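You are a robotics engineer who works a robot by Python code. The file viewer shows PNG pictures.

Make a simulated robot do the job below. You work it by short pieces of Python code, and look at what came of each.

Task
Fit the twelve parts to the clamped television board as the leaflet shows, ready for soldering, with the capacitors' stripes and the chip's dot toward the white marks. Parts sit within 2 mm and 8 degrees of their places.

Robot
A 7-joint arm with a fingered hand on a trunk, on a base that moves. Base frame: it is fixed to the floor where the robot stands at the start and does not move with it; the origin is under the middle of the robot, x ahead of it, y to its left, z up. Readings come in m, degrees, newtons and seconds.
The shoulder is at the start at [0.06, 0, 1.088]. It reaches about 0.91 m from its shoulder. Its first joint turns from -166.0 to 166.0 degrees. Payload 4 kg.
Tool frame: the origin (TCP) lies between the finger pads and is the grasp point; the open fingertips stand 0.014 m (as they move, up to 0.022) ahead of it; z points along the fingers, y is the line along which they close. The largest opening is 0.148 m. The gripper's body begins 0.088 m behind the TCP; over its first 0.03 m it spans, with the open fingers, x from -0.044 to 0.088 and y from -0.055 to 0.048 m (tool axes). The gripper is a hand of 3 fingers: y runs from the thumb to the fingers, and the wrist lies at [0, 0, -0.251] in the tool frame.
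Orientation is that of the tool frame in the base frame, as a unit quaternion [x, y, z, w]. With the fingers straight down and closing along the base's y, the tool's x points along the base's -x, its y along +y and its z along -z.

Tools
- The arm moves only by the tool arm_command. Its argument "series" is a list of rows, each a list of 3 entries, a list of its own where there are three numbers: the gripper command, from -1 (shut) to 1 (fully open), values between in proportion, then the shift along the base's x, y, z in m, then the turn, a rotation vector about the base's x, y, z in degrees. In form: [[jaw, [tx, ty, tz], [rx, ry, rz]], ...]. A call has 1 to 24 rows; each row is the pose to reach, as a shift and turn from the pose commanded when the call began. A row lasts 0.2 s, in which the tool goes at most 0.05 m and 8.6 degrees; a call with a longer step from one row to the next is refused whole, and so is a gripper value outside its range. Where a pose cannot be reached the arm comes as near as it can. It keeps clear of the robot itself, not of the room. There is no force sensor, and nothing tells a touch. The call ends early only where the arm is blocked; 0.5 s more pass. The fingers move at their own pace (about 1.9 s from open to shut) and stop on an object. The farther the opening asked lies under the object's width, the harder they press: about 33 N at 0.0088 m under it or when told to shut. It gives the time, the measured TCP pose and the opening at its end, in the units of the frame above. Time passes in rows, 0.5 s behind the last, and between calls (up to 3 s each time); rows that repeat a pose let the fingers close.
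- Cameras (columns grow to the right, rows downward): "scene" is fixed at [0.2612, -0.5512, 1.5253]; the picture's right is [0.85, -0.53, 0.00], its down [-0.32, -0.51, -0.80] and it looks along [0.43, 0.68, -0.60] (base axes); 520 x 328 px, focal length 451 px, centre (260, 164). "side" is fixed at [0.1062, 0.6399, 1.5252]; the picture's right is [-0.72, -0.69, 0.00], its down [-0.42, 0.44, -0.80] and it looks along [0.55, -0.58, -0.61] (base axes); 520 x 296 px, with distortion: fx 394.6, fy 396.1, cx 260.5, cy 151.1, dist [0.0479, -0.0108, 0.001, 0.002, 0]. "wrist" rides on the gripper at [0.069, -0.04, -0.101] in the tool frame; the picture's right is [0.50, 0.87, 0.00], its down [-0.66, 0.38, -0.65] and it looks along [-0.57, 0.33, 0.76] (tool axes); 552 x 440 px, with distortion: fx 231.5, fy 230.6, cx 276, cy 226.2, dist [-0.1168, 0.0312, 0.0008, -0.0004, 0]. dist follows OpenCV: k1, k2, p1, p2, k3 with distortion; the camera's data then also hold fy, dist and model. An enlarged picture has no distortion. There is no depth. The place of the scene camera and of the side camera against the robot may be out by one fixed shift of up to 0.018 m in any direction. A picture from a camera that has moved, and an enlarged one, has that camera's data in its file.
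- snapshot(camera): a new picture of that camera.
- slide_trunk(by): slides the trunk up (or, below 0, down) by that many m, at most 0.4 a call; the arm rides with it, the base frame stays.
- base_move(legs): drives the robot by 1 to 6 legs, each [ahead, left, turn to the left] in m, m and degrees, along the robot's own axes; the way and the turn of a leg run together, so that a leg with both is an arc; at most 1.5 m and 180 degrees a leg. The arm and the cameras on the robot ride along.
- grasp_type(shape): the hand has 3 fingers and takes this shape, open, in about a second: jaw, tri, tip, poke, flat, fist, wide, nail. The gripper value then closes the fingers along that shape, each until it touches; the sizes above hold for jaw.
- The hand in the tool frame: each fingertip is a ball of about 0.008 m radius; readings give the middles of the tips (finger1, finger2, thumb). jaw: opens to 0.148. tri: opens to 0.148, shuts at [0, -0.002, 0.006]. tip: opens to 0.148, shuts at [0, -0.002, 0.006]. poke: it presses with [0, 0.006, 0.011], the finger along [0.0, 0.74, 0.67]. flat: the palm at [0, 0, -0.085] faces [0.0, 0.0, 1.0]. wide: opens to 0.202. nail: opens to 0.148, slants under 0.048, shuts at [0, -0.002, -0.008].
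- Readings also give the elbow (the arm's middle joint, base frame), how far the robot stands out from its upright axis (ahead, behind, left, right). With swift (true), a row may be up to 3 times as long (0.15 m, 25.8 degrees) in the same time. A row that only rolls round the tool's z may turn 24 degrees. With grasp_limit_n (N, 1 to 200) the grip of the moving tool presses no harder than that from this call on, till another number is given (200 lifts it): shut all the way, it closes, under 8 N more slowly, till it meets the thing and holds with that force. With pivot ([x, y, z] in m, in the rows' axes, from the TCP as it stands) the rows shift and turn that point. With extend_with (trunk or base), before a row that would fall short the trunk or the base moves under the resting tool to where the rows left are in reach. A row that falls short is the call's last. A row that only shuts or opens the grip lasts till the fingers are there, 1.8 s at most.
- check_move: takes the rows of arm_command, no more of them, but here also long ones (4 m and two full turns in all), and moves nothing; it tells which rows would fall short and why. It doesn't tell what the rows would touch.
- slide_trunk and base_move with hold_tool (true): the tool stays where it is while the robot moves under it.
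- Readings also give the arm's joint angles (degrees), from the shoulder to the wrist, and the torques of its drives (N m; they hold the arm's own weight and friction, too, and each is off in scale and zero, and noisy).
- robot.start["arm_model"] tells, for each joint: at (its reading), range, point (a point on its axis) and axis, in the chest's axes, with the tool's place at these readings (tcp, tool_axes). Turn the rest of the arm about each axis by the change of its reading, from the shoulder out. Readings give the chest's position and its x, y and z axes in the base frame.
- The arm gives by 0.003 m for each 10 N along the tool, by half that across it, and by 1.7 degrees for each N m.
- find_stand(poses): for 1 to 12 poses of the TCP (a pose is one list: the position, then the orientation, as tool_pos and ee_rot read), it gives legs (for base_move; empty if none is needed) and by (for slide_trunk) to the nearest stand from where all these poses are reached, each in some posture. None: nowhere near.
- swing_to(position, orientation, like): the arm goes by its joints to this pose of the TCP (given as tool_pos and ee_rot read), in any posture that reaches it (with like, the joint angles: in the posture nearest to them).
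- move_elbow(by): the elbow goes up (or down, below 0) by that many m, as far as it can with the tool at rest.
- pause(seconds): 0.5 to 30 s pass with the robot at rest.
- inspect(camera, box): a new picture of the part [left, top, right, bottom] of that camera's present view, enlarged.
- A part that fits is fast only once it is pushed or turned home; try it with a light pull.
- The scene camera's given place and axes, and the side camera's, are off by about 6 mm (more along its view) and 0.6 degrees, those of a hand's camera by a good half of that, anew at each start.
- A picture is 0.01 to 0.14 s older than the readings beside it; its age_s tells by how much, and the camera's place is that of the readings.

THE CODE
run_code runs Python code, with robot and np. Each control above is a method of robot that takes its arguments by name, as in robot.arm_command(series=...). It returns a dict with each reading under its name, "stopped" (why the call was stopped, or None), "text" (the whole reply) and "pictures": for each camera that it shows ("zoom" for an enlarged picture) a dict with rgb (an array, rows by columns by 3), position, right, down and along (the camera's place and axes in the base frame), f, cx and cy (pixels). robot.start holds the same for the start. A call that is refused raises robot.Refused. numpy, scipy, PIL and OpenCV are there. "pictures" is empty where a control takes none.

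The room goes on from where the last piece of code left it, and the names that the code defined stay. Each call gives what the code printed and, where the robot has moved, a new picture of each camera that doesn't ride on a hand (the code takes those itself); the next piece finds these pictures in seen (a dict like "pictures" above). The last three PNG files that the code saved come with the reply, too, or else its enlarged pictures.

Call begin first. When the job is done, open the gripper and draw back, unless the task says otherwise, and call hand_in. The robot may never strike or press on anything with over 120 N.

Request:
begin()

```text
The code runs in /workdir/runs/start0.
t: 0.0
tool_pos: [0.2897, -0.1897, 1.0721]
ee_rot: [-0.001, 1.0, 0.0, 0.0]
finger_gap: 0.1481
shape: jaw
fingertips: [[0.0712, 0.0403, 0.0068], [-0.0711, 0.0404, 0.0063], [0.0001, -0.0822, 0.0071]]
joint angles: [31.9, -8.2, -7.0, 123.1, -1.1, 65.0, -128.3]
joint torques: [-0.41, -5.71, -0.32, -6.37, -0.05, -0.04, 0.04]
elbow: [0.0452, 0.0006, 1.4285]
trunk travel left (down, up): [-0.523, 0.067]
robot x, y, heading: [-0.0023, 0.0035, 0.0]
stands out: [0.372, 0.285, 0.341, 0.28]
chest position: [0.0008, 0.001, 1.0873]
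chest axes: [[1.0, 0.0, 0.0], [0.0, 1.0, 0.0], [0.0, 0.0, 1.0]]
at 0 s; pictures: scene, side
```

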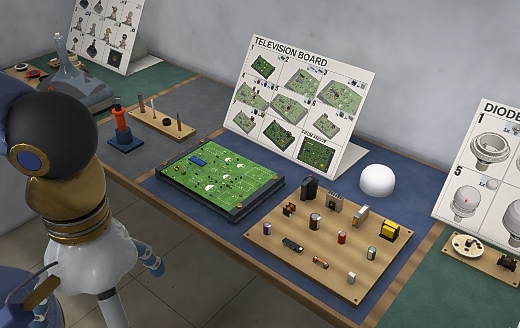

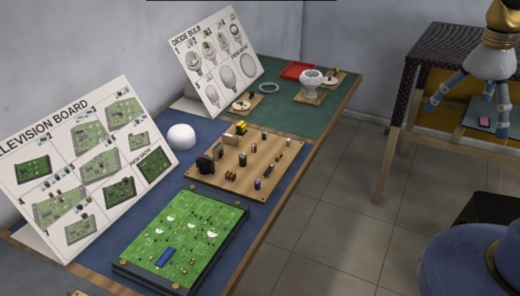

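```python
from PIL import Image
import cv2
def save(p,name,scale=1):
    im=Image.fromarray(p['rgb'] if isinstance(p,dict) else p)
    if scale!=1: im=im.resize((int(im.width*scale),int(im.height*scale)),Image.LANCZOS)
    im.save(name)
r=robot.inspect(camera='scene',box=[215,25,385,185]); z=r['pictures']['zoom']; print(z['rgb'].shape,{k:v for k,v in z.items() if k!='rgb'}); save(z,'a.png')
r=robot.inspect(camera='scene',box=[150,130,295,230]); save(r['pictures']['zoom'],'b.png')
r=robot.inspect(camera='scene',box=[235,165,420,315]); save(r['pictures']['zoom'],'c.png')
print(robot.start.keys()); print(robot.start['arm_model'])
```

```text
(328, 520, 3) {'position': array([ 0.2612, -0.5512,  1.5253]), 'right': array([ 0.8457, -0.5337,  0.    ]), 'down': array([-0.3203, -0.5075, -0.7999]), 'along': array([ 0.4269,  0.6765, -0.6001]), 'f': 923.7, 'cx': 178.0, 'cy': 284.9, 'age_s': 0.045}
dict_keys(['stopped', 'text', 't', 'tool_pos', 'ee_rot', 'finger_gap', 'shape', 'fingertips', 'joint angles', 'joint torques', 'elbow', 'trunk travel left (down, up)', 'robot x, y, heading', 'stands out', 'chest position', 'chest axes', 'pictures', 'arm_model'])
{'at': [31.88, -8.22, -7.0, 123.15, -1.1, 65.01, -128.35], 'range': [[-164.0, 164.0], [-84.0, 118.0], [-147.0, 147.0], [2.0, 147.0], [-164.0, 164.0], [-115.0, 115.0], [-172.0, 172.0]], 'point': [[0.06, 0.0, -0.1617], [0.06, 0.0, 0.0002], [0.0478, 0.0076, 0.1001], [0.0473, 0.0026, 0.3385], [0.1325, -0.0657, 0.3279], [0.2888, -0.1893, 0.235], [0.2888, -0.1893, 0.165]], 'axis': [[0.0, 0.0, -1.0], [0.5281, 0.8492, 0.0], [-0.1214, 0.0755, 0.9897], [0.6266, 0.7792, 0.0174], [0.7109, -0.5623, -0.4224], [0.6204, 0.7843, 0.0001], [0.0001, 0.0001, -1.0]], 'slides': [False, False, False, False, False, False, False], 'tcp': [0.2889, -0.1893, -0.0157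], 'tool_axes': [[-1.0, -0.0001, -0.0001], [-0.0001, 1.0, 0.0001], [0.0001, 0.0001, -1.0]]}
at 0 s; pictures: a.png, b.png, c.png
```

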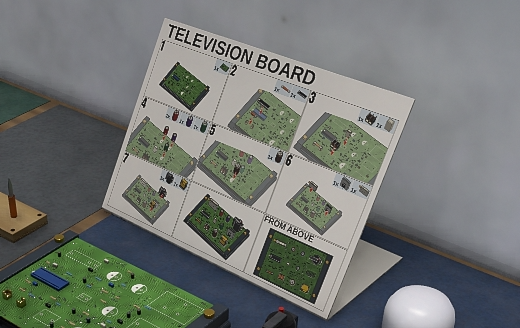

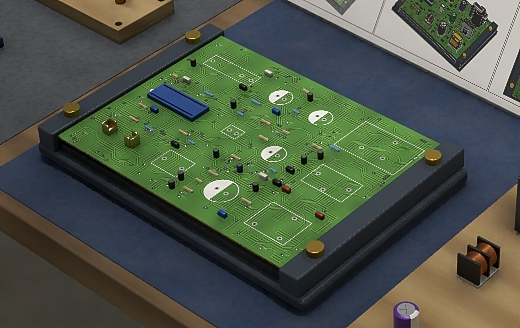

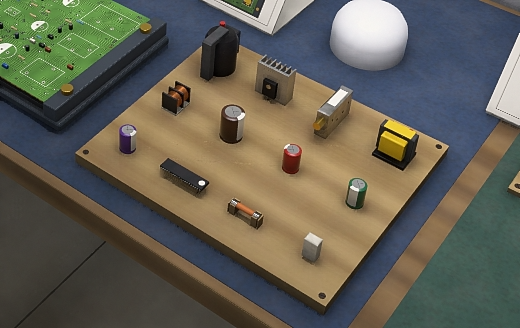

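```python
def zoom(cam,box,name=None,scale=1):
    r=robot.inspect(camera=cam,box=box); z=r['pictures']['zoom']
    if name: save(z,name,scale)
    return z
zoom('scene',[243,42,313,92],'a.png',2)
zoom('scene',[295,52,375,110],'b.png',2)
zoom('scene',[228,76,308,128],'c.png',2)
```

```text
at 0 s; pictures: a.png, b.png, c.png
```

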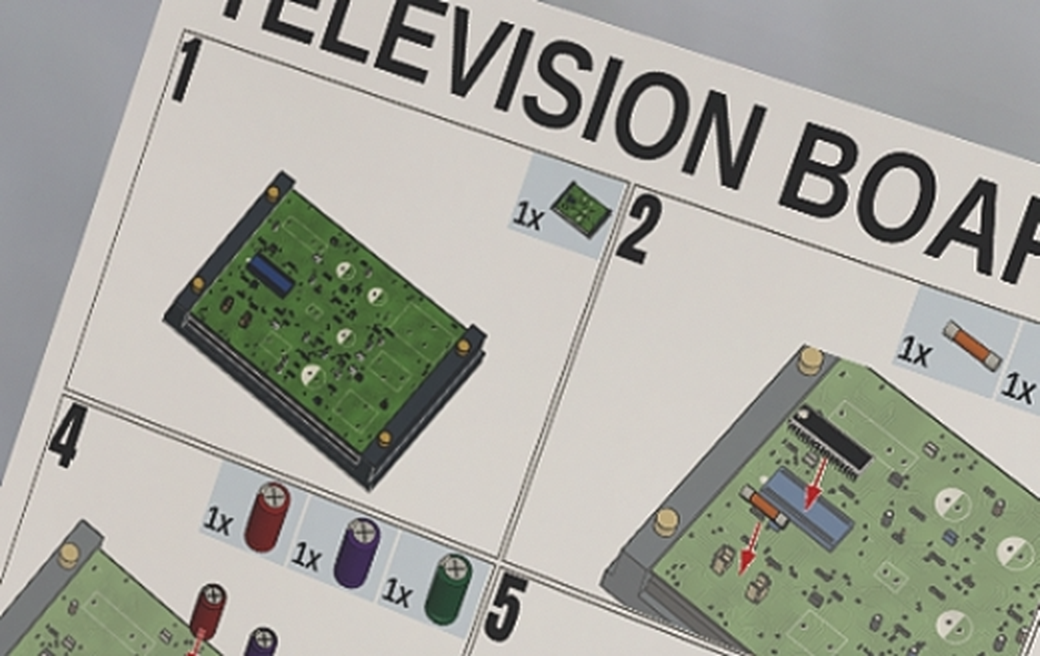

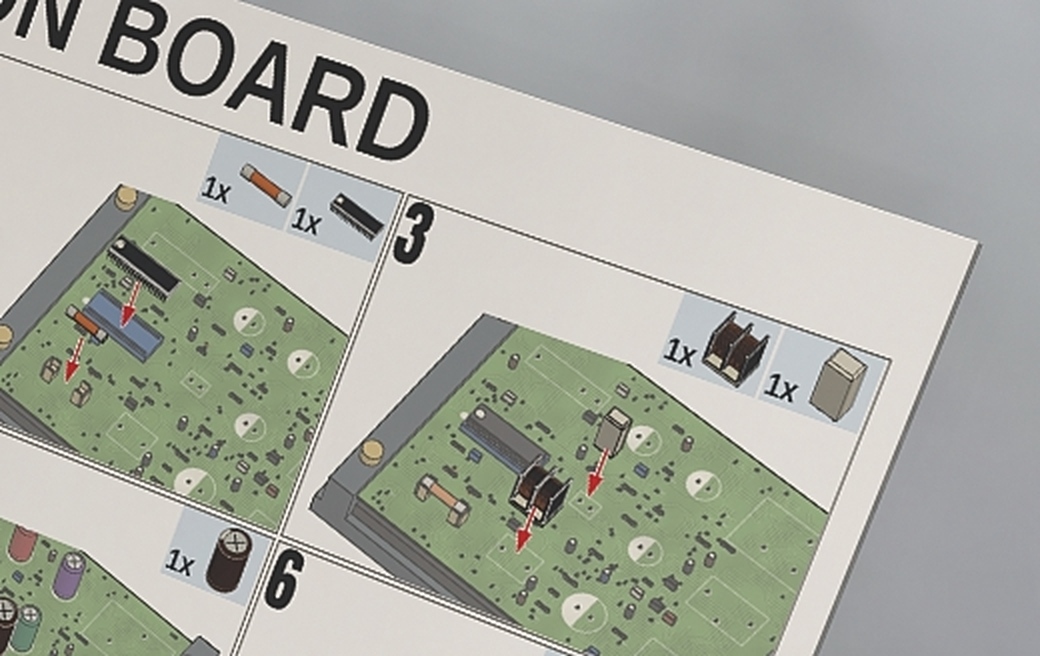

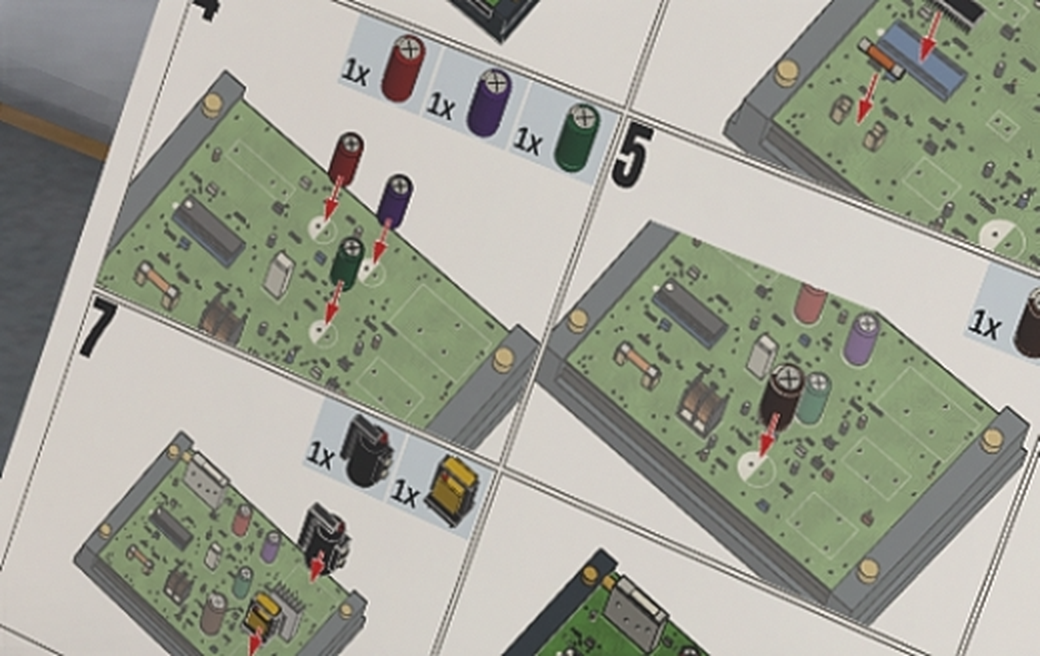

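```python
zoom('scene',[290,100,360,146],'a.png',2)
zoom('scene',[223,100,303,156],'b.png',2)
zoom('scene',[283,125,353,178],'c.png',2)
```

```text
at 0 s; pictures: a.png, b.png, c.png
```

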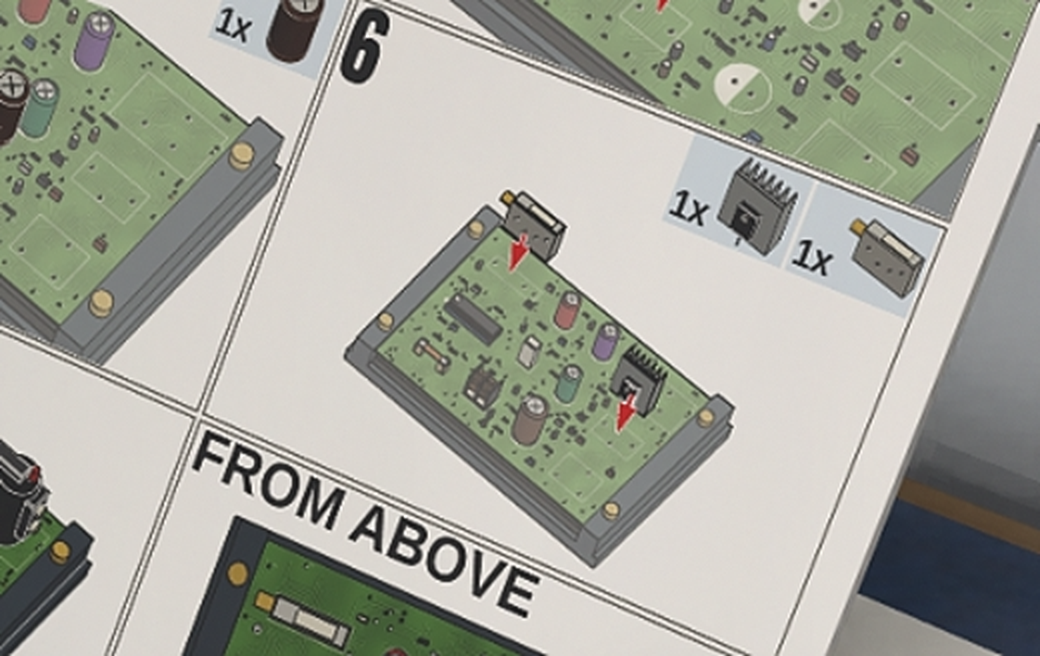

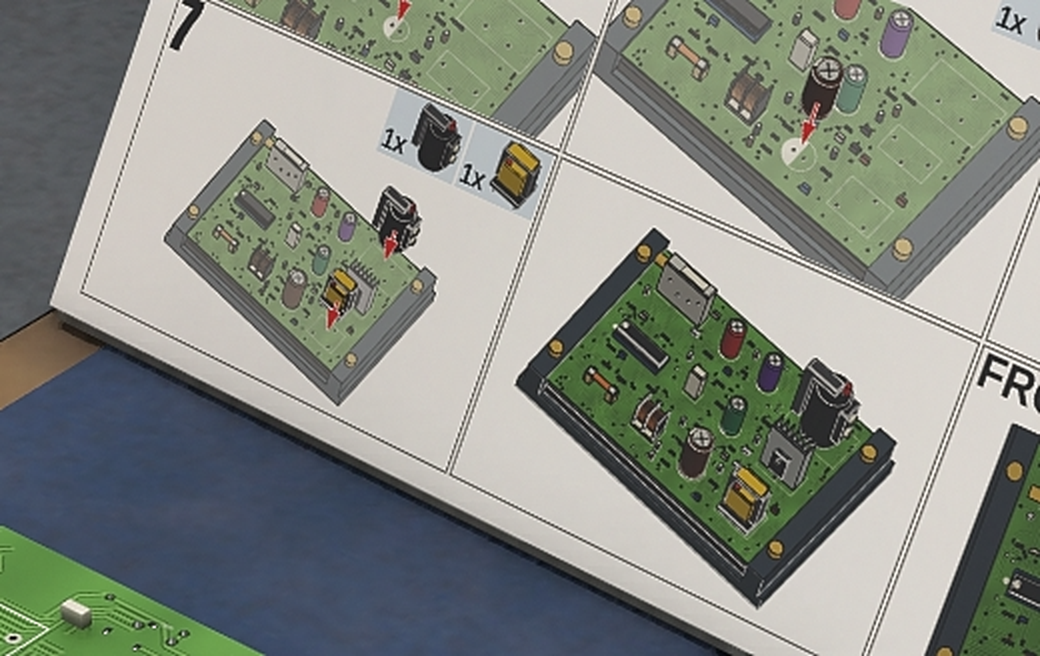

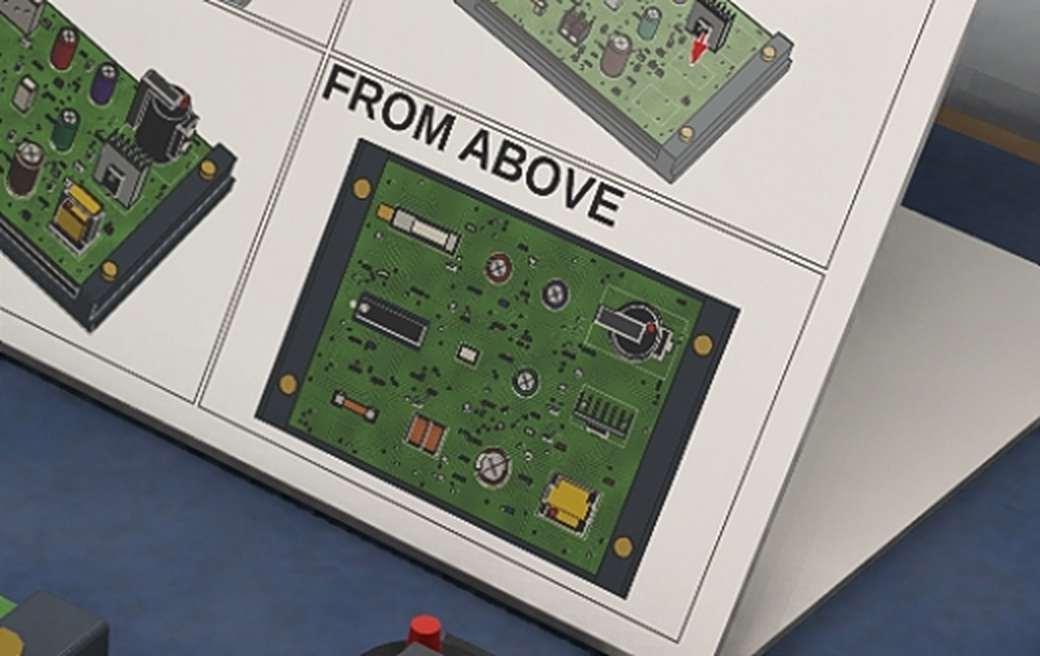

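```python
zs=zoom('side',[100,180,270,296],'a.png',2)
zs2=zoom('side',[175,110,315,210],'b.png',2)
r=robot.snapshot(camera='wrist'); w=r['pictures']['wrist']; save(w,'c.png',2)
print({k:v for k,v in w.items() if k!='rgb'})
print({k:v for k,v in zs.items() if k!='rgb'})
print({k:v for k,v in zs2.items() if k!='rgb'})
print(r['text'])
```

```text
{'position': array([ 0.2206, -0.2283,  1.1713]), 'right': array([-0.5003,  0.8659, -0.0012]), 'down': array([0.6548, 0.3792, 0.6538]), 'along': array([ 0.5666,  0.3264, -0.7567]), 'f': 231.5, 'cx': 276.0, 'cy': 226.2, 'fy': 230.6, 'dist': array([-0.1168,  0.0312,  0.0008, -0.0004,  0.    ]), 'model': 'radial', 'age_s': 0.037}
{'position': array([0.1062, 0.6399, 1.5252]), 'right': array([-0.7236, -0.6903,  0.    ]), 'down': array([-0.4182,  0.4384, -0.7955]), 'along': array([ 0.5491, -0.5756, -0.6059]), 'f': 1015.9, 'cx': 453.1, 'cy': -73.7, 'age_s': 0.09}
{'position': array([0.1062, 0.6399, 1.5252]), 'right': array([-0.7236, -0.6903,  0.    ]), 'down': array([-0.4182,  0.4384, -0.7955]), 'along': array([ 0.5491, -0.5756, -0.6059]), 'f': 1170.9, 'cx': 305.9, 'cy': 121.3, 'age_s': 0.09}
taken
at 0 s; pictures: a.png, b.png, c.png
```

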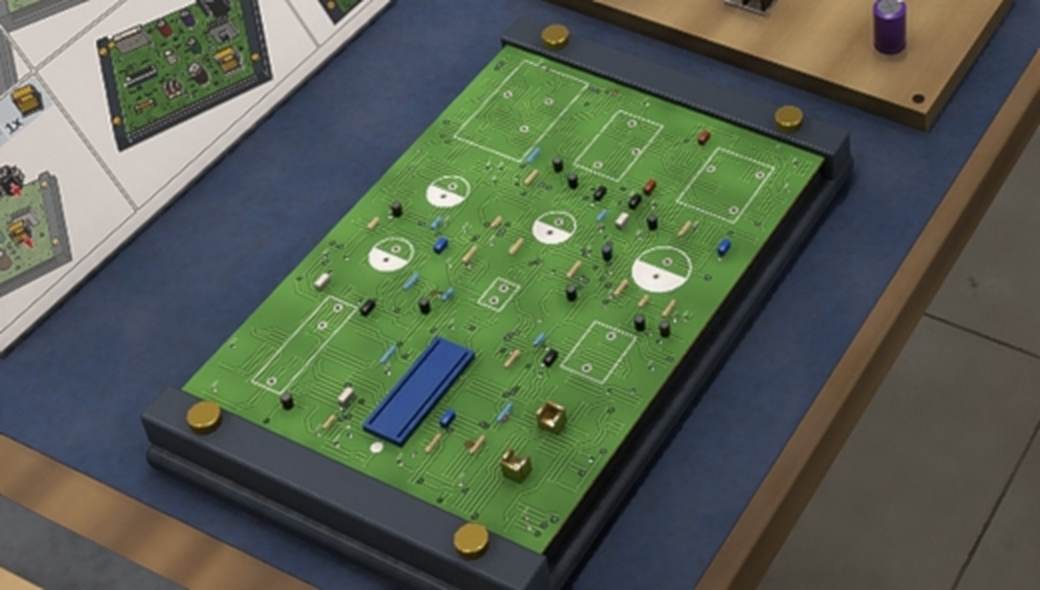

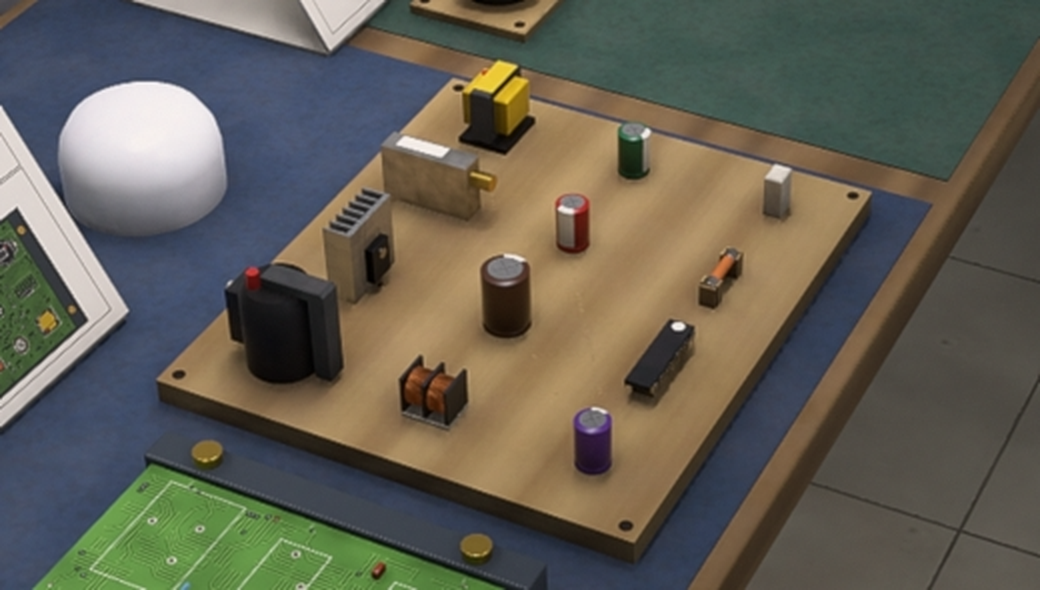

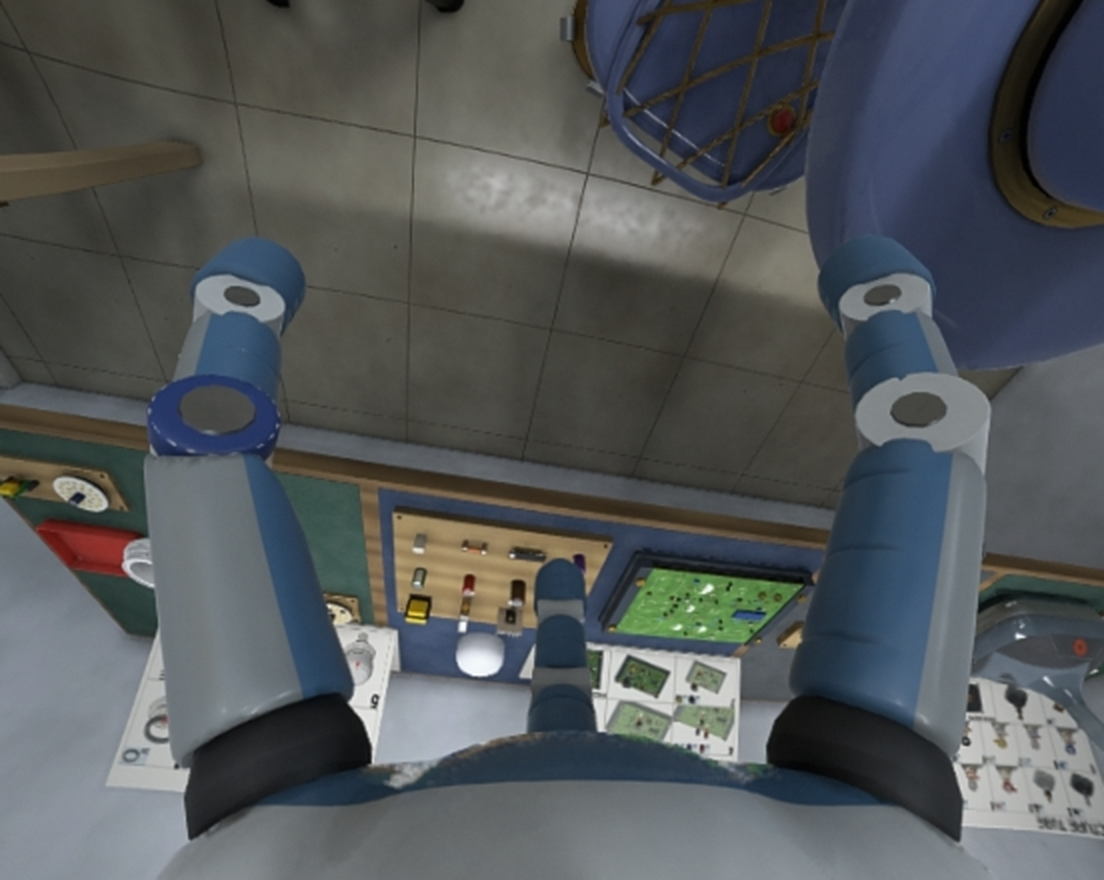

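```python
from scipy.spatial.transform import Rotation as Rot
np.set_printoptions(precision=4,suppress=True,linewidth=150)
def camR(p): 
    M=np.array([p['right'],p['down'],p['along']]).T
    U,_,Vt=np.linalg.svd(M); return U@Vt
def Kof(p): return np.array([[p['f'],0,p['cx']],[0,p.get('fy',p['f']),p['cy']],[0,0,1.]])
def ray(p,uv):
    if 'dist' in p:
        xy=cv2.undistortPointsIter(np.array([[uv]],float),Kof(p),np.array(p['dist']),None,None,(3,50,1e-9))[0,0]
    else: xy=np.array([(uv[0]-p['cx'])/p['f'],(uv[1]-p['cy'])/p.get('fy',p['f'])])
    d=camR(p)@np.array([xy[0],xy[1],1]); return np.array(p['position']),d/np.linalg.norm(d)
def proj(p,X):
    X=np.atleast_2d(X); Xc=(X-p['position'])@camR(p)
    return cv2.projectPoints(Xc,np.zeros(3),np.zeros(3),Kof(p),np.array(p.get('dist',np.zeros(5))))[0][:,0]
def tri(rays):
    A=np.zeros((3,3));b=np.zeros(3)
    for o,d in rays:
        M=np.eye(3)-np.outer(d,d);A+=M;b+=M@o
    X=np.linalg.solve(A,b)
    return X,[float(np.linalg.norm(np.cross(X-o,d))) for o,d in rays]
def onz(p,uv,z):
    o,d=ray(p,uv); return o+d*(z-o[2])/d[2]
zb=zoom('scene',[150,130,295,230]); zt=zoom('scene',[235,165,420,315])
for n,a,b in [('screw far-left',(193,36),(203,415)),('near-left',(71,108),(471,539)),('near-right',(315,247),(789,117)),('far-right',(433,155),(555,35)),('bigcap',(221,191),(661,269)),('red',(281,97.5),(391,254))]:
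    print(n,tri([ray(zb,a),ray(zs,np.array(b)/2)]))
for n,a,b in [('tray nl',(86,152),(625,525)),('tray nr',(322,296),(853,195)),('tray fr',(439,146),(458,88)),('purple',(127,129),(593,416)),('brown',(232,110),(506,267)),('red',(291,149),(572,202)),('green',(357,183),(634,132)),('xtal',(312,239),(778,173)),('fuse',(245,209),(722,266)),('chipdot',(202,183),(679,326)),('flyback tip',(222,23),(253,271)),('yellow',(399,129),(497,77)),('sink',(276,63),(357,211)),('tuner',(335,100),(425,148)),('choke',(177,92),(433,380))]:
    print(n,tri([ray(zt,a),ray(zs2,np.array(b)/2)]))
```

```text
screw far-left (array([0.6996, 0.4514, 0.8012]), [0.004550307633027987, 0.004550307633027656])
near-left (array([0.5671, 0.4086, 0.8013]), [0.004142745912775789, 0.004142745912775603])
near-right (array([0.6492, 0.153 , 0.8026]), [0.0027684553459237666, 0.002768455345923975])
far-right (array([0.7812, 0.1962, 0.803 ]), [0.002779754388401214, 0.00277975438840142])
bigcap (array([0.6262, 0.2572, 0.7929]), [0.0036677771075643486, 0.0036677771075644973])
red (array([0.7247, 0.3393, 0.7932]), [0.0038063932599499348, 0.00380639325994999])
tray nl (array([0.6292, 0.0801, 0.7782]), [0.0028868017556816614, 0.002886801755681418])
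tray nr (array([ 0.7147, -0.1881,  0.7796]), [0.0017752951822180341, 0.0017752951822182503])
tray fr (array([ 0.945 , -0.1125,  0.7798]), [0.0013618205451656426, 0.0013618205451654552])
purple (array([0.6676, 0.0609, 0.8078]), [0.0031328535015426985, 0.0031328535015427922])
brown (array([0.7694, 0.0181, 0.8166]), [0.0021869348793970185, 0.0021869348793971464])
red (array([ 0.7918, -0.0514,  0.8075]), [0.002667404388184201, 0.0026674043881844195])
green (array([ 0.8147, -0.1212,  0.807 ]), [0.0012433112424460463, 0.0012433112424462011])
xtal (array([ 0.7346, -0.148 ,  0.8046]), [0.0022945949269282282, 0.0022945949269280582])
fuse (array([ 0.7124, -0.0792,  0.7928]), [0.0026096078920094133, 0.0026096078920093643])
chipdot (array([ 0.6972, -0.0296,  0.7919]), [0.002124143101645432, 0.0021241431016452528])
flyback tip (array([0.8342, 0.1216, 0.8367]), [0.003117859959259109, 0.0031178599592591692])
yellow (array([ 0.8942, -0.0962,  0.8179]), [0.0015570586712088535, 0.0015570586712090777])
sink (array([0.8494, 0.0446, 0.8247]), [0.0017186577675821083, 0.0017186577675822171])
tuner (array([ 0.8742, -0.0253,  0.8142]), [0.003313302883329987, 0.0033133028833296683])
choke (array([0.749 , 0.0871, 0.7986]), [0.002148321422010065, 0.0021483214220099378])
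at 0 s; pictures: 014_zoom.png, 015_zoom.png
```

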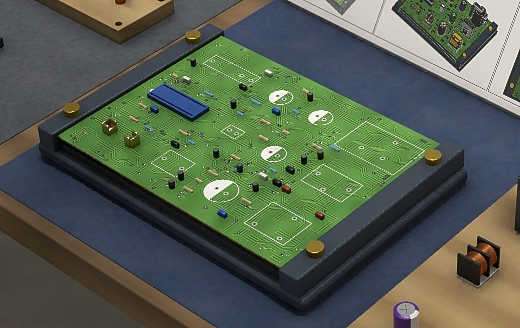

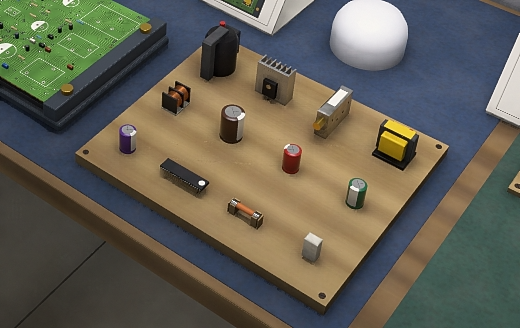

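```python
import time,datetime
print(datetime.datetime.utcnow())
th=np.radians(17.8); U=np.array([np.cos(th),np.sin(th),0]); V=np.array([-np.sin(th),np.cos(th),0])
for a in [(0,142),(190,277),(250,322)]:
    X=onz(zt,a,0.765); print(X,X@U,X@V)
for a in [(1040,97),(735,590)]:
    X=onz(zs2,np.array(a)/2,0.765); print(X,X@U,X@V)
for shape in ['jaw','tip','tri','nail']:
    robot.grasp_type(shape=shape)
    for g in [0.0,-0.4,-0.6,-0.7,-0.8,-0.9,-1]:
        r=robot.arm_command(series=[[g,[0,0,0],[0,0,0]]]*2)
        print(shape,g,r['finger_gap'],np.array(r['fingertips']).ravel(),r['t'])
print(r['text'], r['pictures'].keys())
save(robot.snapshot(camera='wrist')['pictures']['wrist'],'a.png',1.5)
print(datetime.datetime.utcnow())
```

```text
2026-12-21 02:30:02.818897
[0.5618 0.1518 0.765 ] 0.581298570367547 -0.02724681709324206
[ 0.6316 -0.1     0.765 ] 0.5707541686132783 -0.28828908942884485
[ 0.6484 -0.1681  0.765 ] 0.5659214469034102 -0.35828973780999057
[ 0.7112 -0.3562  0.765 ] 0.568246183933544 -0.5565039166379976
[0.5777 0.0656 0.765 ] 0.5701108041327505 -0.11414032911175337
jaw 0.0 0.073 [ 0.0383  0.0221  0.0061 -0.0382  0.0223  0.0059 -0.0003 -0.0447  0.0061] 3.1
jaw -0.4 0.0457 [ 0.0254  0.0155  0.005  -0.0253  0.0148  0.0057  0.0002 -0.0299  0.0047] 4.4
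jaw -0.6 0.0287 [ 0.0198  0.0116  0.0067 -0.0205  0.0112  0.0066  0.0005 -0.0218  0.0064] 5.8
jaw -0.7 0.0216 [ 0.0123  0.0071  0.0037 -0.0129  0.0068  0.0039 -0.0001 -0.0163  0.0049] 6.8
jaw -0.8 0.0139 [ 0.0137  0.007   0.0061 -0.0128  0.0077  0.0059  0.0002 -0.0152  0.0062] 8.0
jaw -0.9 0.0081 [ 0.0062  0.0041  0.0027 -0.0068  0.0033  0.0027 -0.0003 -0.0088  0.004 ] 9.1
jaw -1 0.0 [ 0.0052  0.0032  0.0058 -0.0044  0.0026  0.0058  0.0003 -0.005   0.0047] 10.1
tip 0.0 0.0732 [ 0.0393  0.0218  0.0056 -0.039   0.0223  0.0052  0.0006 -0.0446  0.0065] 13.8
tip -0.4 0.043 [ 0.0254  0.0151  0.0061 -0.025   0.015   0.0061 -0.0005 -0.0296  0.0065] 15.1
tip -0.6 0.0307 [ 0.0196  0.011   0.0062 -0.0196  0.012   0.0063 -0.0008 -0.023   0.0056] 16.4
tip -0.7 0.0226 [ 0.0145  0.0089  0.0054 -0.0156  0.0089  0.0056  0.0005 -0.0189  0.007 ] 17.4
tip -0.8 0.0155 [ 0.0117  0.0065  0.0048 -0.0121  0.0069  0.0047 -0.0001 -0.0148  0.0049] 18.7
tip -0.9 0.0072 [ 0.0088  0.0053  0.0042 -0.0087  0.0051  0.0059 -0.0002 -0.0108  0.0051] 20.1
tip -1 0.0002 [ 0.0047  0.0028  0.0054 -0.0057  0.0035  0.0055 -0.0005 -0.0052  0.0052] 21.2
tri 0.0 0.0736 [ 0.0386  0.022   0.007  -0.0391  0.0219  0.0057 -0.0002 -0.0446  0.0056] 24.8
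tri -0.4 0.0432 [ 0.0236  0.0141  0.0051 -0.0241  0.0141  0.0051  0.     -0.0282  0.0045] 25.8
tri -0.6 0.0302 [ 0.0192  0.011   0.006  -0.0192  0.0115  0.0067  0.0003 -0.0217  0.0063] 26.9
tri -0.7 0.0226 [ 0.0153  0.0085  0.0045 -0.015   0.0095  0.005  -0.0005 -0.0189  0.0064] 27.9
tri -0.8 0.0145 [ 0.0128  0.0075  0.0065 -0.0132  0.0072  0.0065  0.0005 -0.0154  0.0068] 29.2
tri -0.9 0.0075 [ 0.0067  0.0038  0.0045 -0.0071  0.0048  0.004   0.     -0.0101  0.0054] 30.4
tri -1 0.0 [ 0.0057  0.0046  0.0056 -0.0051  0.0041  0.0046  0.0004 -0.005   0.0053] 31.4
nail 0.0 0.0736 [ 0.0387  0.0224  0.006  -0.0394  0.0215  0.0056 -0.0001 -0.0454  0.0064] 34.8
nail -0.4 0.0462 [ 0.0249  0.0152 -0.0085 -0.0255  0.0156 -0.0078 -0.0004 -0.0299 -0.0077] 36.2
nail -0.6 0.0279 [ 0.0185  0.0113 -0.0075 -0.0189  0.0118 -0.008   0.0002 -0.0215 -0.008 ] 37.5
nail -0.7 0.0215 [ 0.015   0.0085 -0.0095 -0.0149  0.0086 -0.0092 -0.0002 -0.0192 -0.0096] 38.5
nail -0.8 0.014 [ 0.0133  0.0068 -0.0082 -0.0136  0.0062 -0.0085  0.     -0.0153 -0.0086] 39.7
nail -0.9 0.0078 [ 0.0099  0.0048 -0.0093 -0.0106  0.0062 -0.0093  0.0005 -0.0124 -0.0094] 40.9
nail -1 0.0001 [ 0.0067  0.0043 -0.0094 -0.0045  0.0025 -0.0094 -0.0003 -0.0054 -0.009 ] 42.0
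t: 42.0
tool_pos: [0.2897, -0.1897, 1.0722]
ee_rot: [-0.001, 1.0, 0.0, 0.0]
finger_gap: 0.0001
shape: nail
fingertips: [[0.0067, 0.0043, -0.0094], [-0.0045, 0.0025, -0.0094], [-0.0003, -0.0054, -0.009]]
joint angles: [31.9, -8.2, -7.0, 123.1, -1.1, 65.0, -128.3]
joint torques: [-0.51, -5.59, -0.26, -6.28, -0.04, -0.04, 0.02]
elbow: [0.0452, 0.0006, 1.4285]
joints allow a turn about the tool's z of: [300.0, -40.0]
trunk travel left (down, up): [-0.523, 0.067]
robot x, y, heading: [-0.0023, 0.0035, 0.0]
stands out: [0.347, 0.285, 0.341, 0.261]
chest position: [0.0008, 0.001, 1.0873]
chest axes: [[1.0, 0.0, 0.0], [0.0, 1.0, 0.0], [0.0, 0.0, 1.0]] dict_keys([])
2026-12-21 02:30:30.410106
at 42 s; pictures: scene, side, a.png
```

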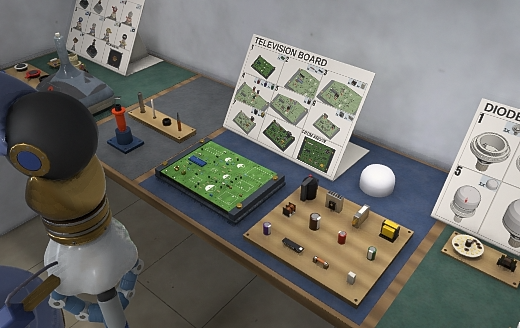

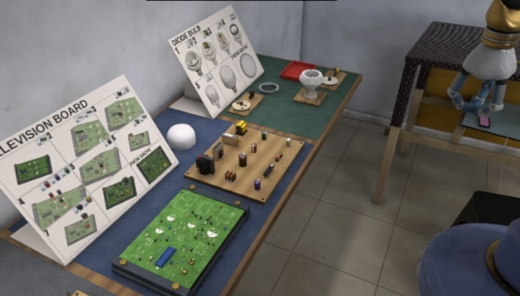

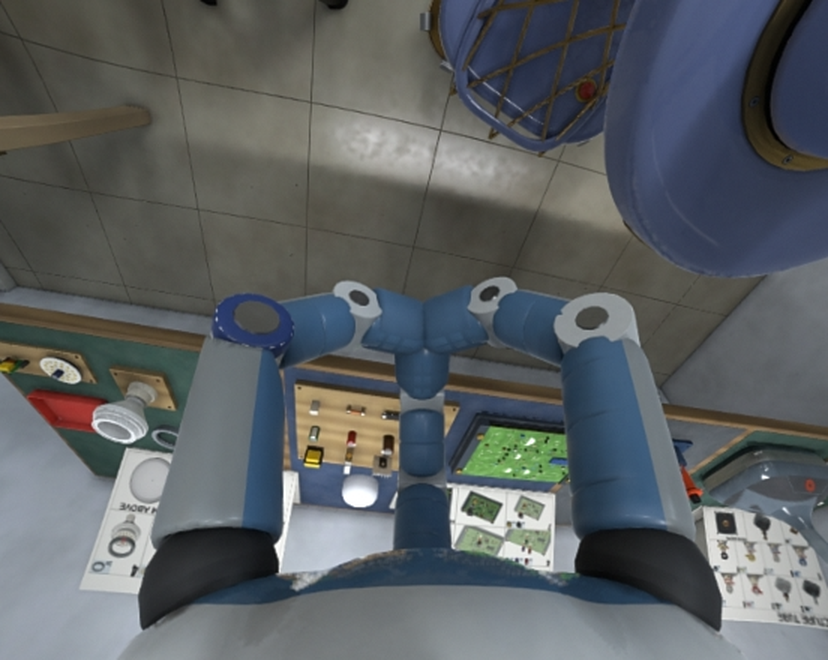

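```python
robot.grasp_type(shape='jaw')
r=robot.base_move(legs=[[0,0,17.8],[0.23,-0.10,0]])
print(r['text'])
```

```text
t: 46.4
tool_pos: [0.5843, -0.1141, 1.0723]
ee_rot: [-0.158, 0.987, 0.0, -0.001]
finger_gap: 0.1473
shape: jaw
fingertips: [[0.0709, 0.0414, 0.0055], [-0.0702, 0.0404, 0.0065], [0.0005, -0.0824, 0.006]]
joint angles: [31.9, -8.2, -7.0, 123.2, -1.1, 65.0, -128.3]
joint torques: [-0.4, -5.47, -0.23, -6.45, -0.06, 0.01, 0.02]
elbow: [0.2933, -0.0077, 1.4256]
trunk travel left (down, up): [-0.523, 0.067]
robot x, y, heading: [0.2502, -0.0261, 18.3]
stands out: [0.372, 0.323, 0.341, 0.315]
chest position: [0.2506, -0.0243, 1.0881]
chest axes: [[0.9502, 0.3115, -0.0004], [-0.3115, 0.9502, 0.0001], [0.0004, 0.0, 1.0]]
at 46 s; pictures: scene, side
```

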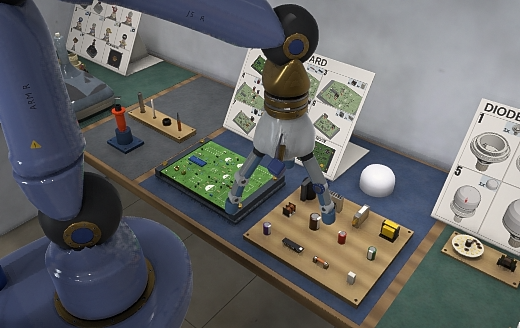

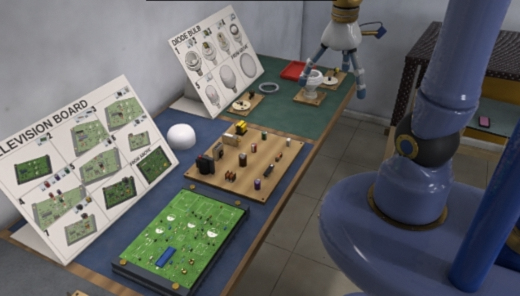

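```python
Z=np.array([0,0,1.])
B=np.array([U,V,Z]).T   # bench->base
def W(u,v,z): return B@np.array([u,v,z])
def bn(X): return np.asarray(X)@B
D0=np.diag([-1.,1,-1])
def Rphi(phi): return Rot.from_euler('z',17.8+phi,degrees=True).as_matrix()@D0
class S: pass
st=S(); st.r=r; st.p=np.array(r['tool_pos']); st.R=Rphi(0.35); st.g=1.0; st.phi=0.35
def meas(r=None):
    r=r or st.r
    return np.array(r['tool_pos']),Rot.from_quat(r['ee_rot']).as_matrix()
def phi_of(R):
    y=R[:,1]; return (np.degrees(np.arctan2(-y[0],y[1]))-17.8+180)%360-180
def send(rows,**kw):
    # rows: list of (g,p,R) absolute commanded
    for i in range(0,len(rows),24):
        ch=rows[i:i+24]
        ser=[[float(g),[float(x) for x in (p-st.p)],[float(x) for x in Rot.from_matrix(R@st.R.T).as_rotvec(degrees=True)]] for g,p,R in ch]
        r=robot.arm_command(series=ser,**kw); st.r=r
        st.g,st.p,st.R=ch[-1][0],ch[-1][1].copy(),ch[-1][2].copy()
        if r['stopped']:
            print('STOPPED',r['stopped']); print(r['text']); st.p,st.R=meas(r); raise RuntimeError('stopped')
    return r
def go(p=None,phi=None,tilt=None,g=None,step=0.03,astep=7,hold=1,**kw):
    # phi: unwrapped yaw against bench; tilt: rotvec (deg) in base axes applied after yaw
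    p=st.p.copy() if p is None else np.array(p,float)
    phi=st.phi if phi is None else phi
    t0=getattr(st,'tilt',np.zeros(3)); t1=t0 if tilt is None else np.array(tilt,float)
    g=st.g if g is None else g
    n=int(max(1,np.ceil(np.linalg.norm(p-st.p)/step),np.ceil((abs(phi-st.phi)+np.linalg.norm(t1-t0))/astep)))
    rows=[]
    for i in range(1,n+1):
        s=i/n
        rows.append((g,st.p+(p-st.p)*s,Rot.from_rotvec(t0+(t1-t0)*s,degrees=True).as_matrix()@Rphi(st.phi+(phi-st.phi)*s)))
    rows+= [rows[-1]]*hold
    if len(rows)>24 or abs(phi-st.phi)>170:
        k=20
        for i in range(0,len(rows),k): r=send(rows[i:i+k],**kw)
    else: r=send(rows,**kw)
    st.phi=phi; st.tilt=t1
    return r
def status():
    p,R=meas(); print('tcp bench',bn(p),'cmd',bn(st.p),'phi %.2f'%phi_of(R),'zaxis',bn(R[:,2]),'gap',st.r['finger_gap'],'J',st.r['joint angles'],'t',st.r['t'])
def snap(cam='wrist'):
    return robot.snapshot(camera=cam)['pictures'][cam]
go(W(0.66,0.06,0.95),phi=0,hold=2); status()
w=snap(); save(w,'a.png',2)
```

```text
tcp bench [0.6592 0.0613 0.952 ] cmd [0.66 0.06 0.95] phi -0.19 zaxis [ 0.002  -0.0003 -1.    ] gap 0.1473 J [-3.9, 19.5, 22.5, 114.8, -10.0, 47.5, -57.5] t 49.9
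at 50 s; pictures: scene, side, a.png
```

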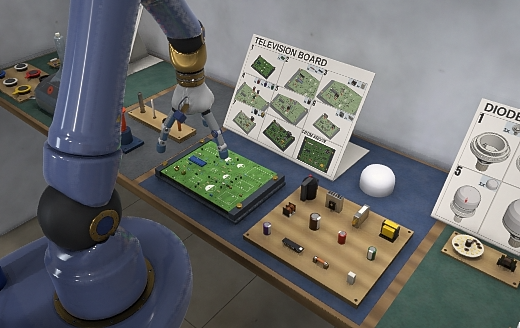

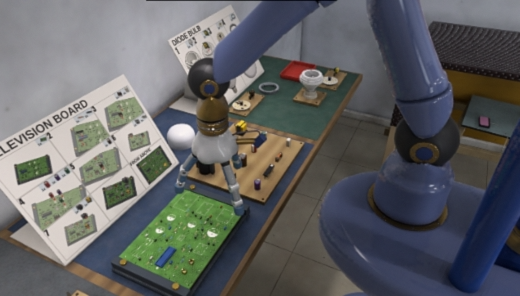

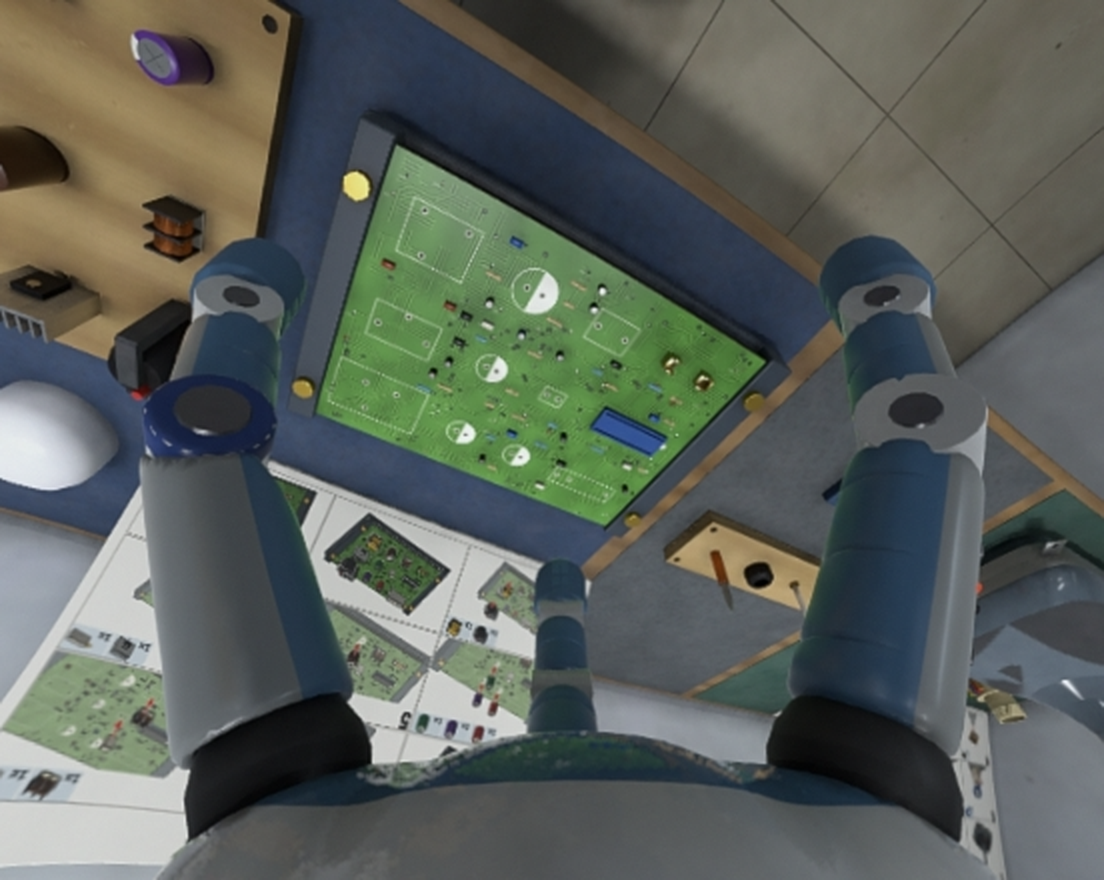

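```python
sc0=robot.start['pictures']['scene']; sd0=robot.start['pictures']['side']
for a,b in [((222,127),(64,265)),((333,183),(178,163)),((375,72),(123,75)),((377,168),(181,126))]:
    X,e=tri([ray(sc0,a),ray(sd0,b)]); print(bn(X),e)
print([bn(np.array(x)) for x in [(0.6996,0.4514,0.8),(0.5671,0.4086,.8),(0.6492,0.153,.8),(0.7812,0.1962,.8)]])
def wview(box=None):
    if box is None:
        r=robot.snapshot(camera='wrist'); p=dict(r['pictures']['wrist'])
    else:
        r=robot.inspect(camera='wrist',box=[int(x) for x in box]); p=dict(r['pictures']['zoom'])
    p['tool']=meas(); p['cmd']=(st.p.copy(),st.R.copy()); p['phi']=st.phi
    return p
CAL=[]
def grab(tag):
    robot.pause(seconds=0.5); 
    v=[wview(b) for b in ([148,10,404,214],[148,110,404,314])]
    for x in v: x['tag']=tag
    return v
go(W(0.70,0.05,0.86),phi=0,hold=2); status()
v=grab(0); CAL+=v
save(v[0],'a.png',1.5); save(v[1],'b.png',1.5)
print({k:x for k,x in v[0].items() if k!='rgb'})
```

```text
[0.9373 0.2644 0.7683] [0.007833785818507995, 0.007833785818508071]
[ 0.9269 -0.1547  0.7637] [0.0054887488438614355, 0.005488748843861412]
[ 1.0712 -0.1536  1.0291] [0.0006721057122773811, 0.0006721057122775406]
[ 0.9729 -0.248   0.8309] [0.00337953856988887, 0.0033795385698885713]
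[array([0.8041, 0.2159, 0.8   ]), array([0.6649, 0.2157, 0.8   ]), array([ 0.6649, -0.0528,  0.8   ]), array([ 0.8038, -0.052 ,  0.8   ])]
tcp bench [0.6994 0.0489 0.8606] cmd [0.7  0.05 0.86] phi -0.08 zaxis [ 0.002  -0.0003 -1.    ] gap 0.1473 J [-5.3, 34.4, 17.8, 110.7, -16.5, 37.3, -56.2] t 51.3
{'position': array([0.597 , 0.2023, 0.9599]), 'right': array([-0.7385,  0.6742, -0.0001]), 'down': array([0.5089, 0.5575, 0.6559]), 'along': array([ 0.4423,  0.4844, -0.7549]), 'f': 443.5, 'cx': 275.4, 'cy': 466.2, 'age_s': 0.031, 'tool': (array([0.651 , 0.2604, 0.8606]), array([[-0.9526, -0.3043,  0.002 ],
       [-0.3043,  0.9526,  0.0003],
       [-0.002 , -0.0003, -1.    ]])), 'cmd': (array([0.6512, 0.2616, 0.86  ]), array([[-0.9521, -0.3057,  0.    ],
       [-0.3057,  0.9521,  0.    ],
       [ 0.    ,  0.    , -1.    ]])), 'phi': 0, 'tag': 0}
at 52 s; pictures: scene, side, a.png, b.png
```

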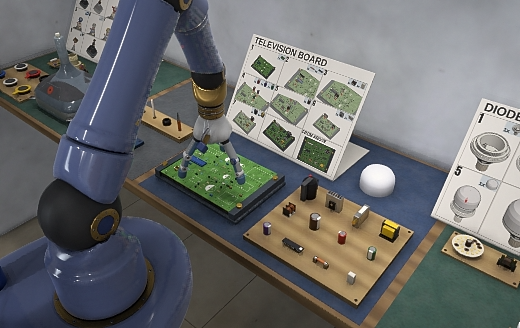

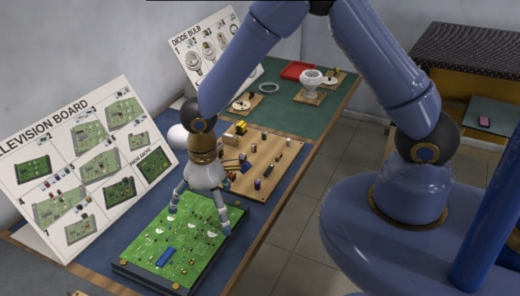

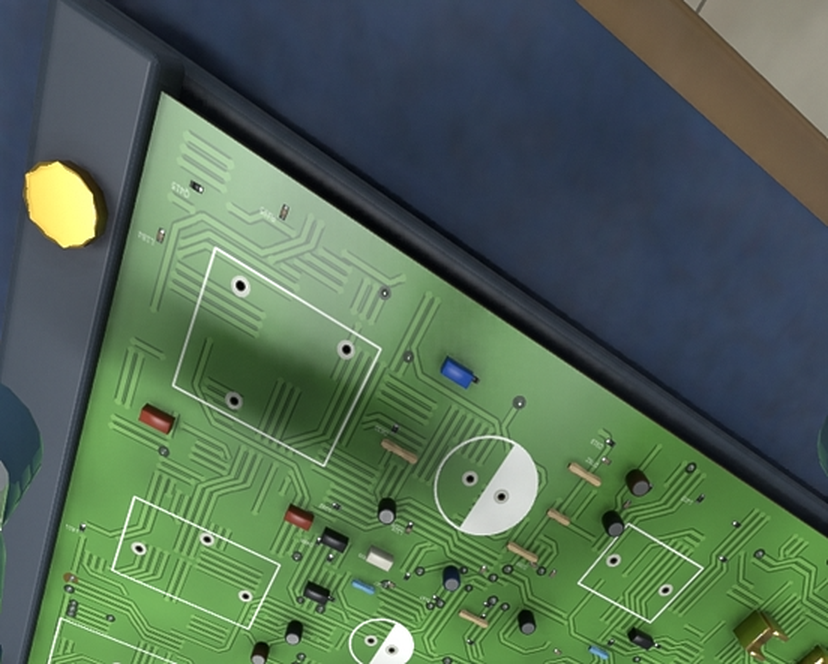

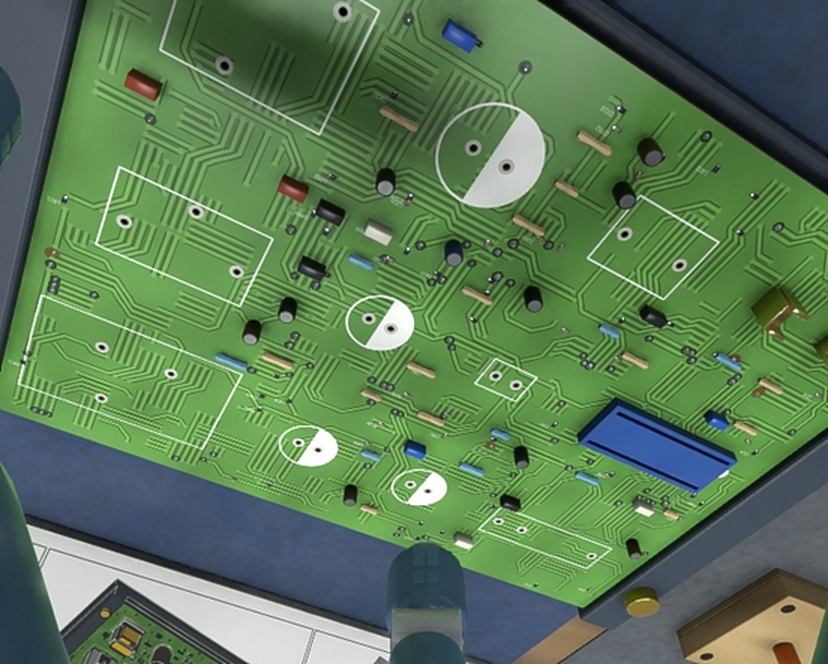

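```python
def camdir(phi): # horizontal direction in bench axes in which the wrist camera looks
    a=np.radians(30+phi); return np.array([np.cos(a),np.sin(a),0])
Cb=np.array([0.735,0.08,0.79])
k=1
for phi,h,off,tilt in [(60,0.07,0.045,0),(0,0.12,0.05,0),(-30,0.055,0.0,0),(-60,0.07,0.045,0),(-120,0.07,0.045,0),(-180,0.07,0.045,0),(-150,0.12,0.05,0),(-90,0.10,0.0,15),(-30,0.10,0.0,15)]:
    d=camdir(phi)
    tv=B@np.cross(Z,d)*tilt   # lean so that the camera looks more steeply down
    go(B@(Cb-off*d+Z*h),phi=phi,tilt=tv,hold=2); status()
    CAL+=grab(k); k+=1
go(tilt=[0,0,0]); status()
def sheet(ims,cols,name,scale=1):
    ims=[i['rgb'] if isinstance(i,dict) else i for i in ims]
    h=max(i.shape[0] for i in ims); w=max(i.shape[1] for i in ims); rows=(len(ims)+cols-1)//cols
    out=np.zeros((rows*h,cols*w,3),np.uint8)
    for n,i in enumerate(ims): out[n//cols*h:n//cols*h+i.shape[0],n%cols*w:n%cols*w+i.shape[1]]=i
    save(out,name,scale)
sheet(CAL[3::2],3,'a.png',0.7)
```

```text
tcp bench [0.7328 0.0347 0.8585] cmd [0.735 0.035 0.86 ] phi 60.18 zaxis [ 0.  0. -1.] gap 0.1473 J [7.9, 41.0, 32.3, 104.1, -30.4, 43.8, -109.4] t 54.0
tcp bench [0.6901 0.0554 0.9088] cmd [0.6917 0.055  0.91  ] phi -0.19 zaxis [-0.0003 -0.002  -1.    ] gap 0.1473 J [-3.1, 28.0, 21.7, 110.8, -14.6, 43.9, -56.4] t 56.9
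tcp bench [0.7334 0.08   0.843 ] cmd [0.735 0.08  0.845] phi -30.09 zaxis [-0.0026 -0.001  -1.    ] gap 0.1473 J [-12.7, 40.8, 11.8, 100.3, -11.9, 40.2, -28.7] t 58.9
tcp bench [0.6954 0.1031 0.8596] cmd [0.696  0.1025 0.86  ] phi -60.25 zaxis [-0.0022 -0.0059 -1.    ] gap 0.1473 J [-22.6, 35.4, 4.5, 106.4, -4.5, 38.5, 0.5] t 60.9
tcp bench [0.7349 0.124  0.8592] cmd [0.735 0.125 0.86 ] phi -120.14 zaxis [-0.0026  0.0011 -1.    ] gap 0.1473 J [-33.4, 41.3, -9.8, 95.4, 9.5, 44.2, 49.6] t 63.7
tcp bench [0.7732 0.1019 0.8587] cmd [0.774  0.1025 0.86  ] phi 179.92 zaxis [-0.0033  0.0046 -1.    ] gap 0.1473 J [-38.2, 46.8, -23.6, 88.5, 22.9, 49.6, 96.5] t 66.5
tcp bench [0.7591 0.1231 0.9091] cmd [0.76   0.1233 0.91  ] phi -149.90 zaxis [ 0.0038  0.0024 -1.    ] gap 0.1473 J [-37.5, 40.0, -18.3, 88.8, 14.6, 53.4, 74.7] t 68.5
tcp bench [0.7338 0.0805 0.8896] cmd [0.735 0.08  0.89 ] phi -89.00 zaxis [-0.1291  0.2202 -0.9669] gap 0.1473 J [-11.4, 37.7, 3.9, 96.7, 15.5, 50.6, 4.4] t 71.7
tcp bench [0.7341 0.0806 0.8894] cmd [0.735 0.08  0.89 ] phi -29.12 zaxis [-0.2565 -0.0014 -0.9665] gap 0.1473 J [-10.9, 45.2, 12.6, 83.4, -4.0, 66.2, -36.6] t 74.9
tcp bench [0.7329 0.0796 0.89  ] cmd [0.735 0.08  0.89 ] phi -30.09 zaxis [-0.0002  0.0045 -1.    ] gap 0.1473 J [-13.7, 35.4, 10.5, 100.0, -8.2, 45.3, -31.6] t 76.4
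at 76 s; pictures: scene, side, a.png
```

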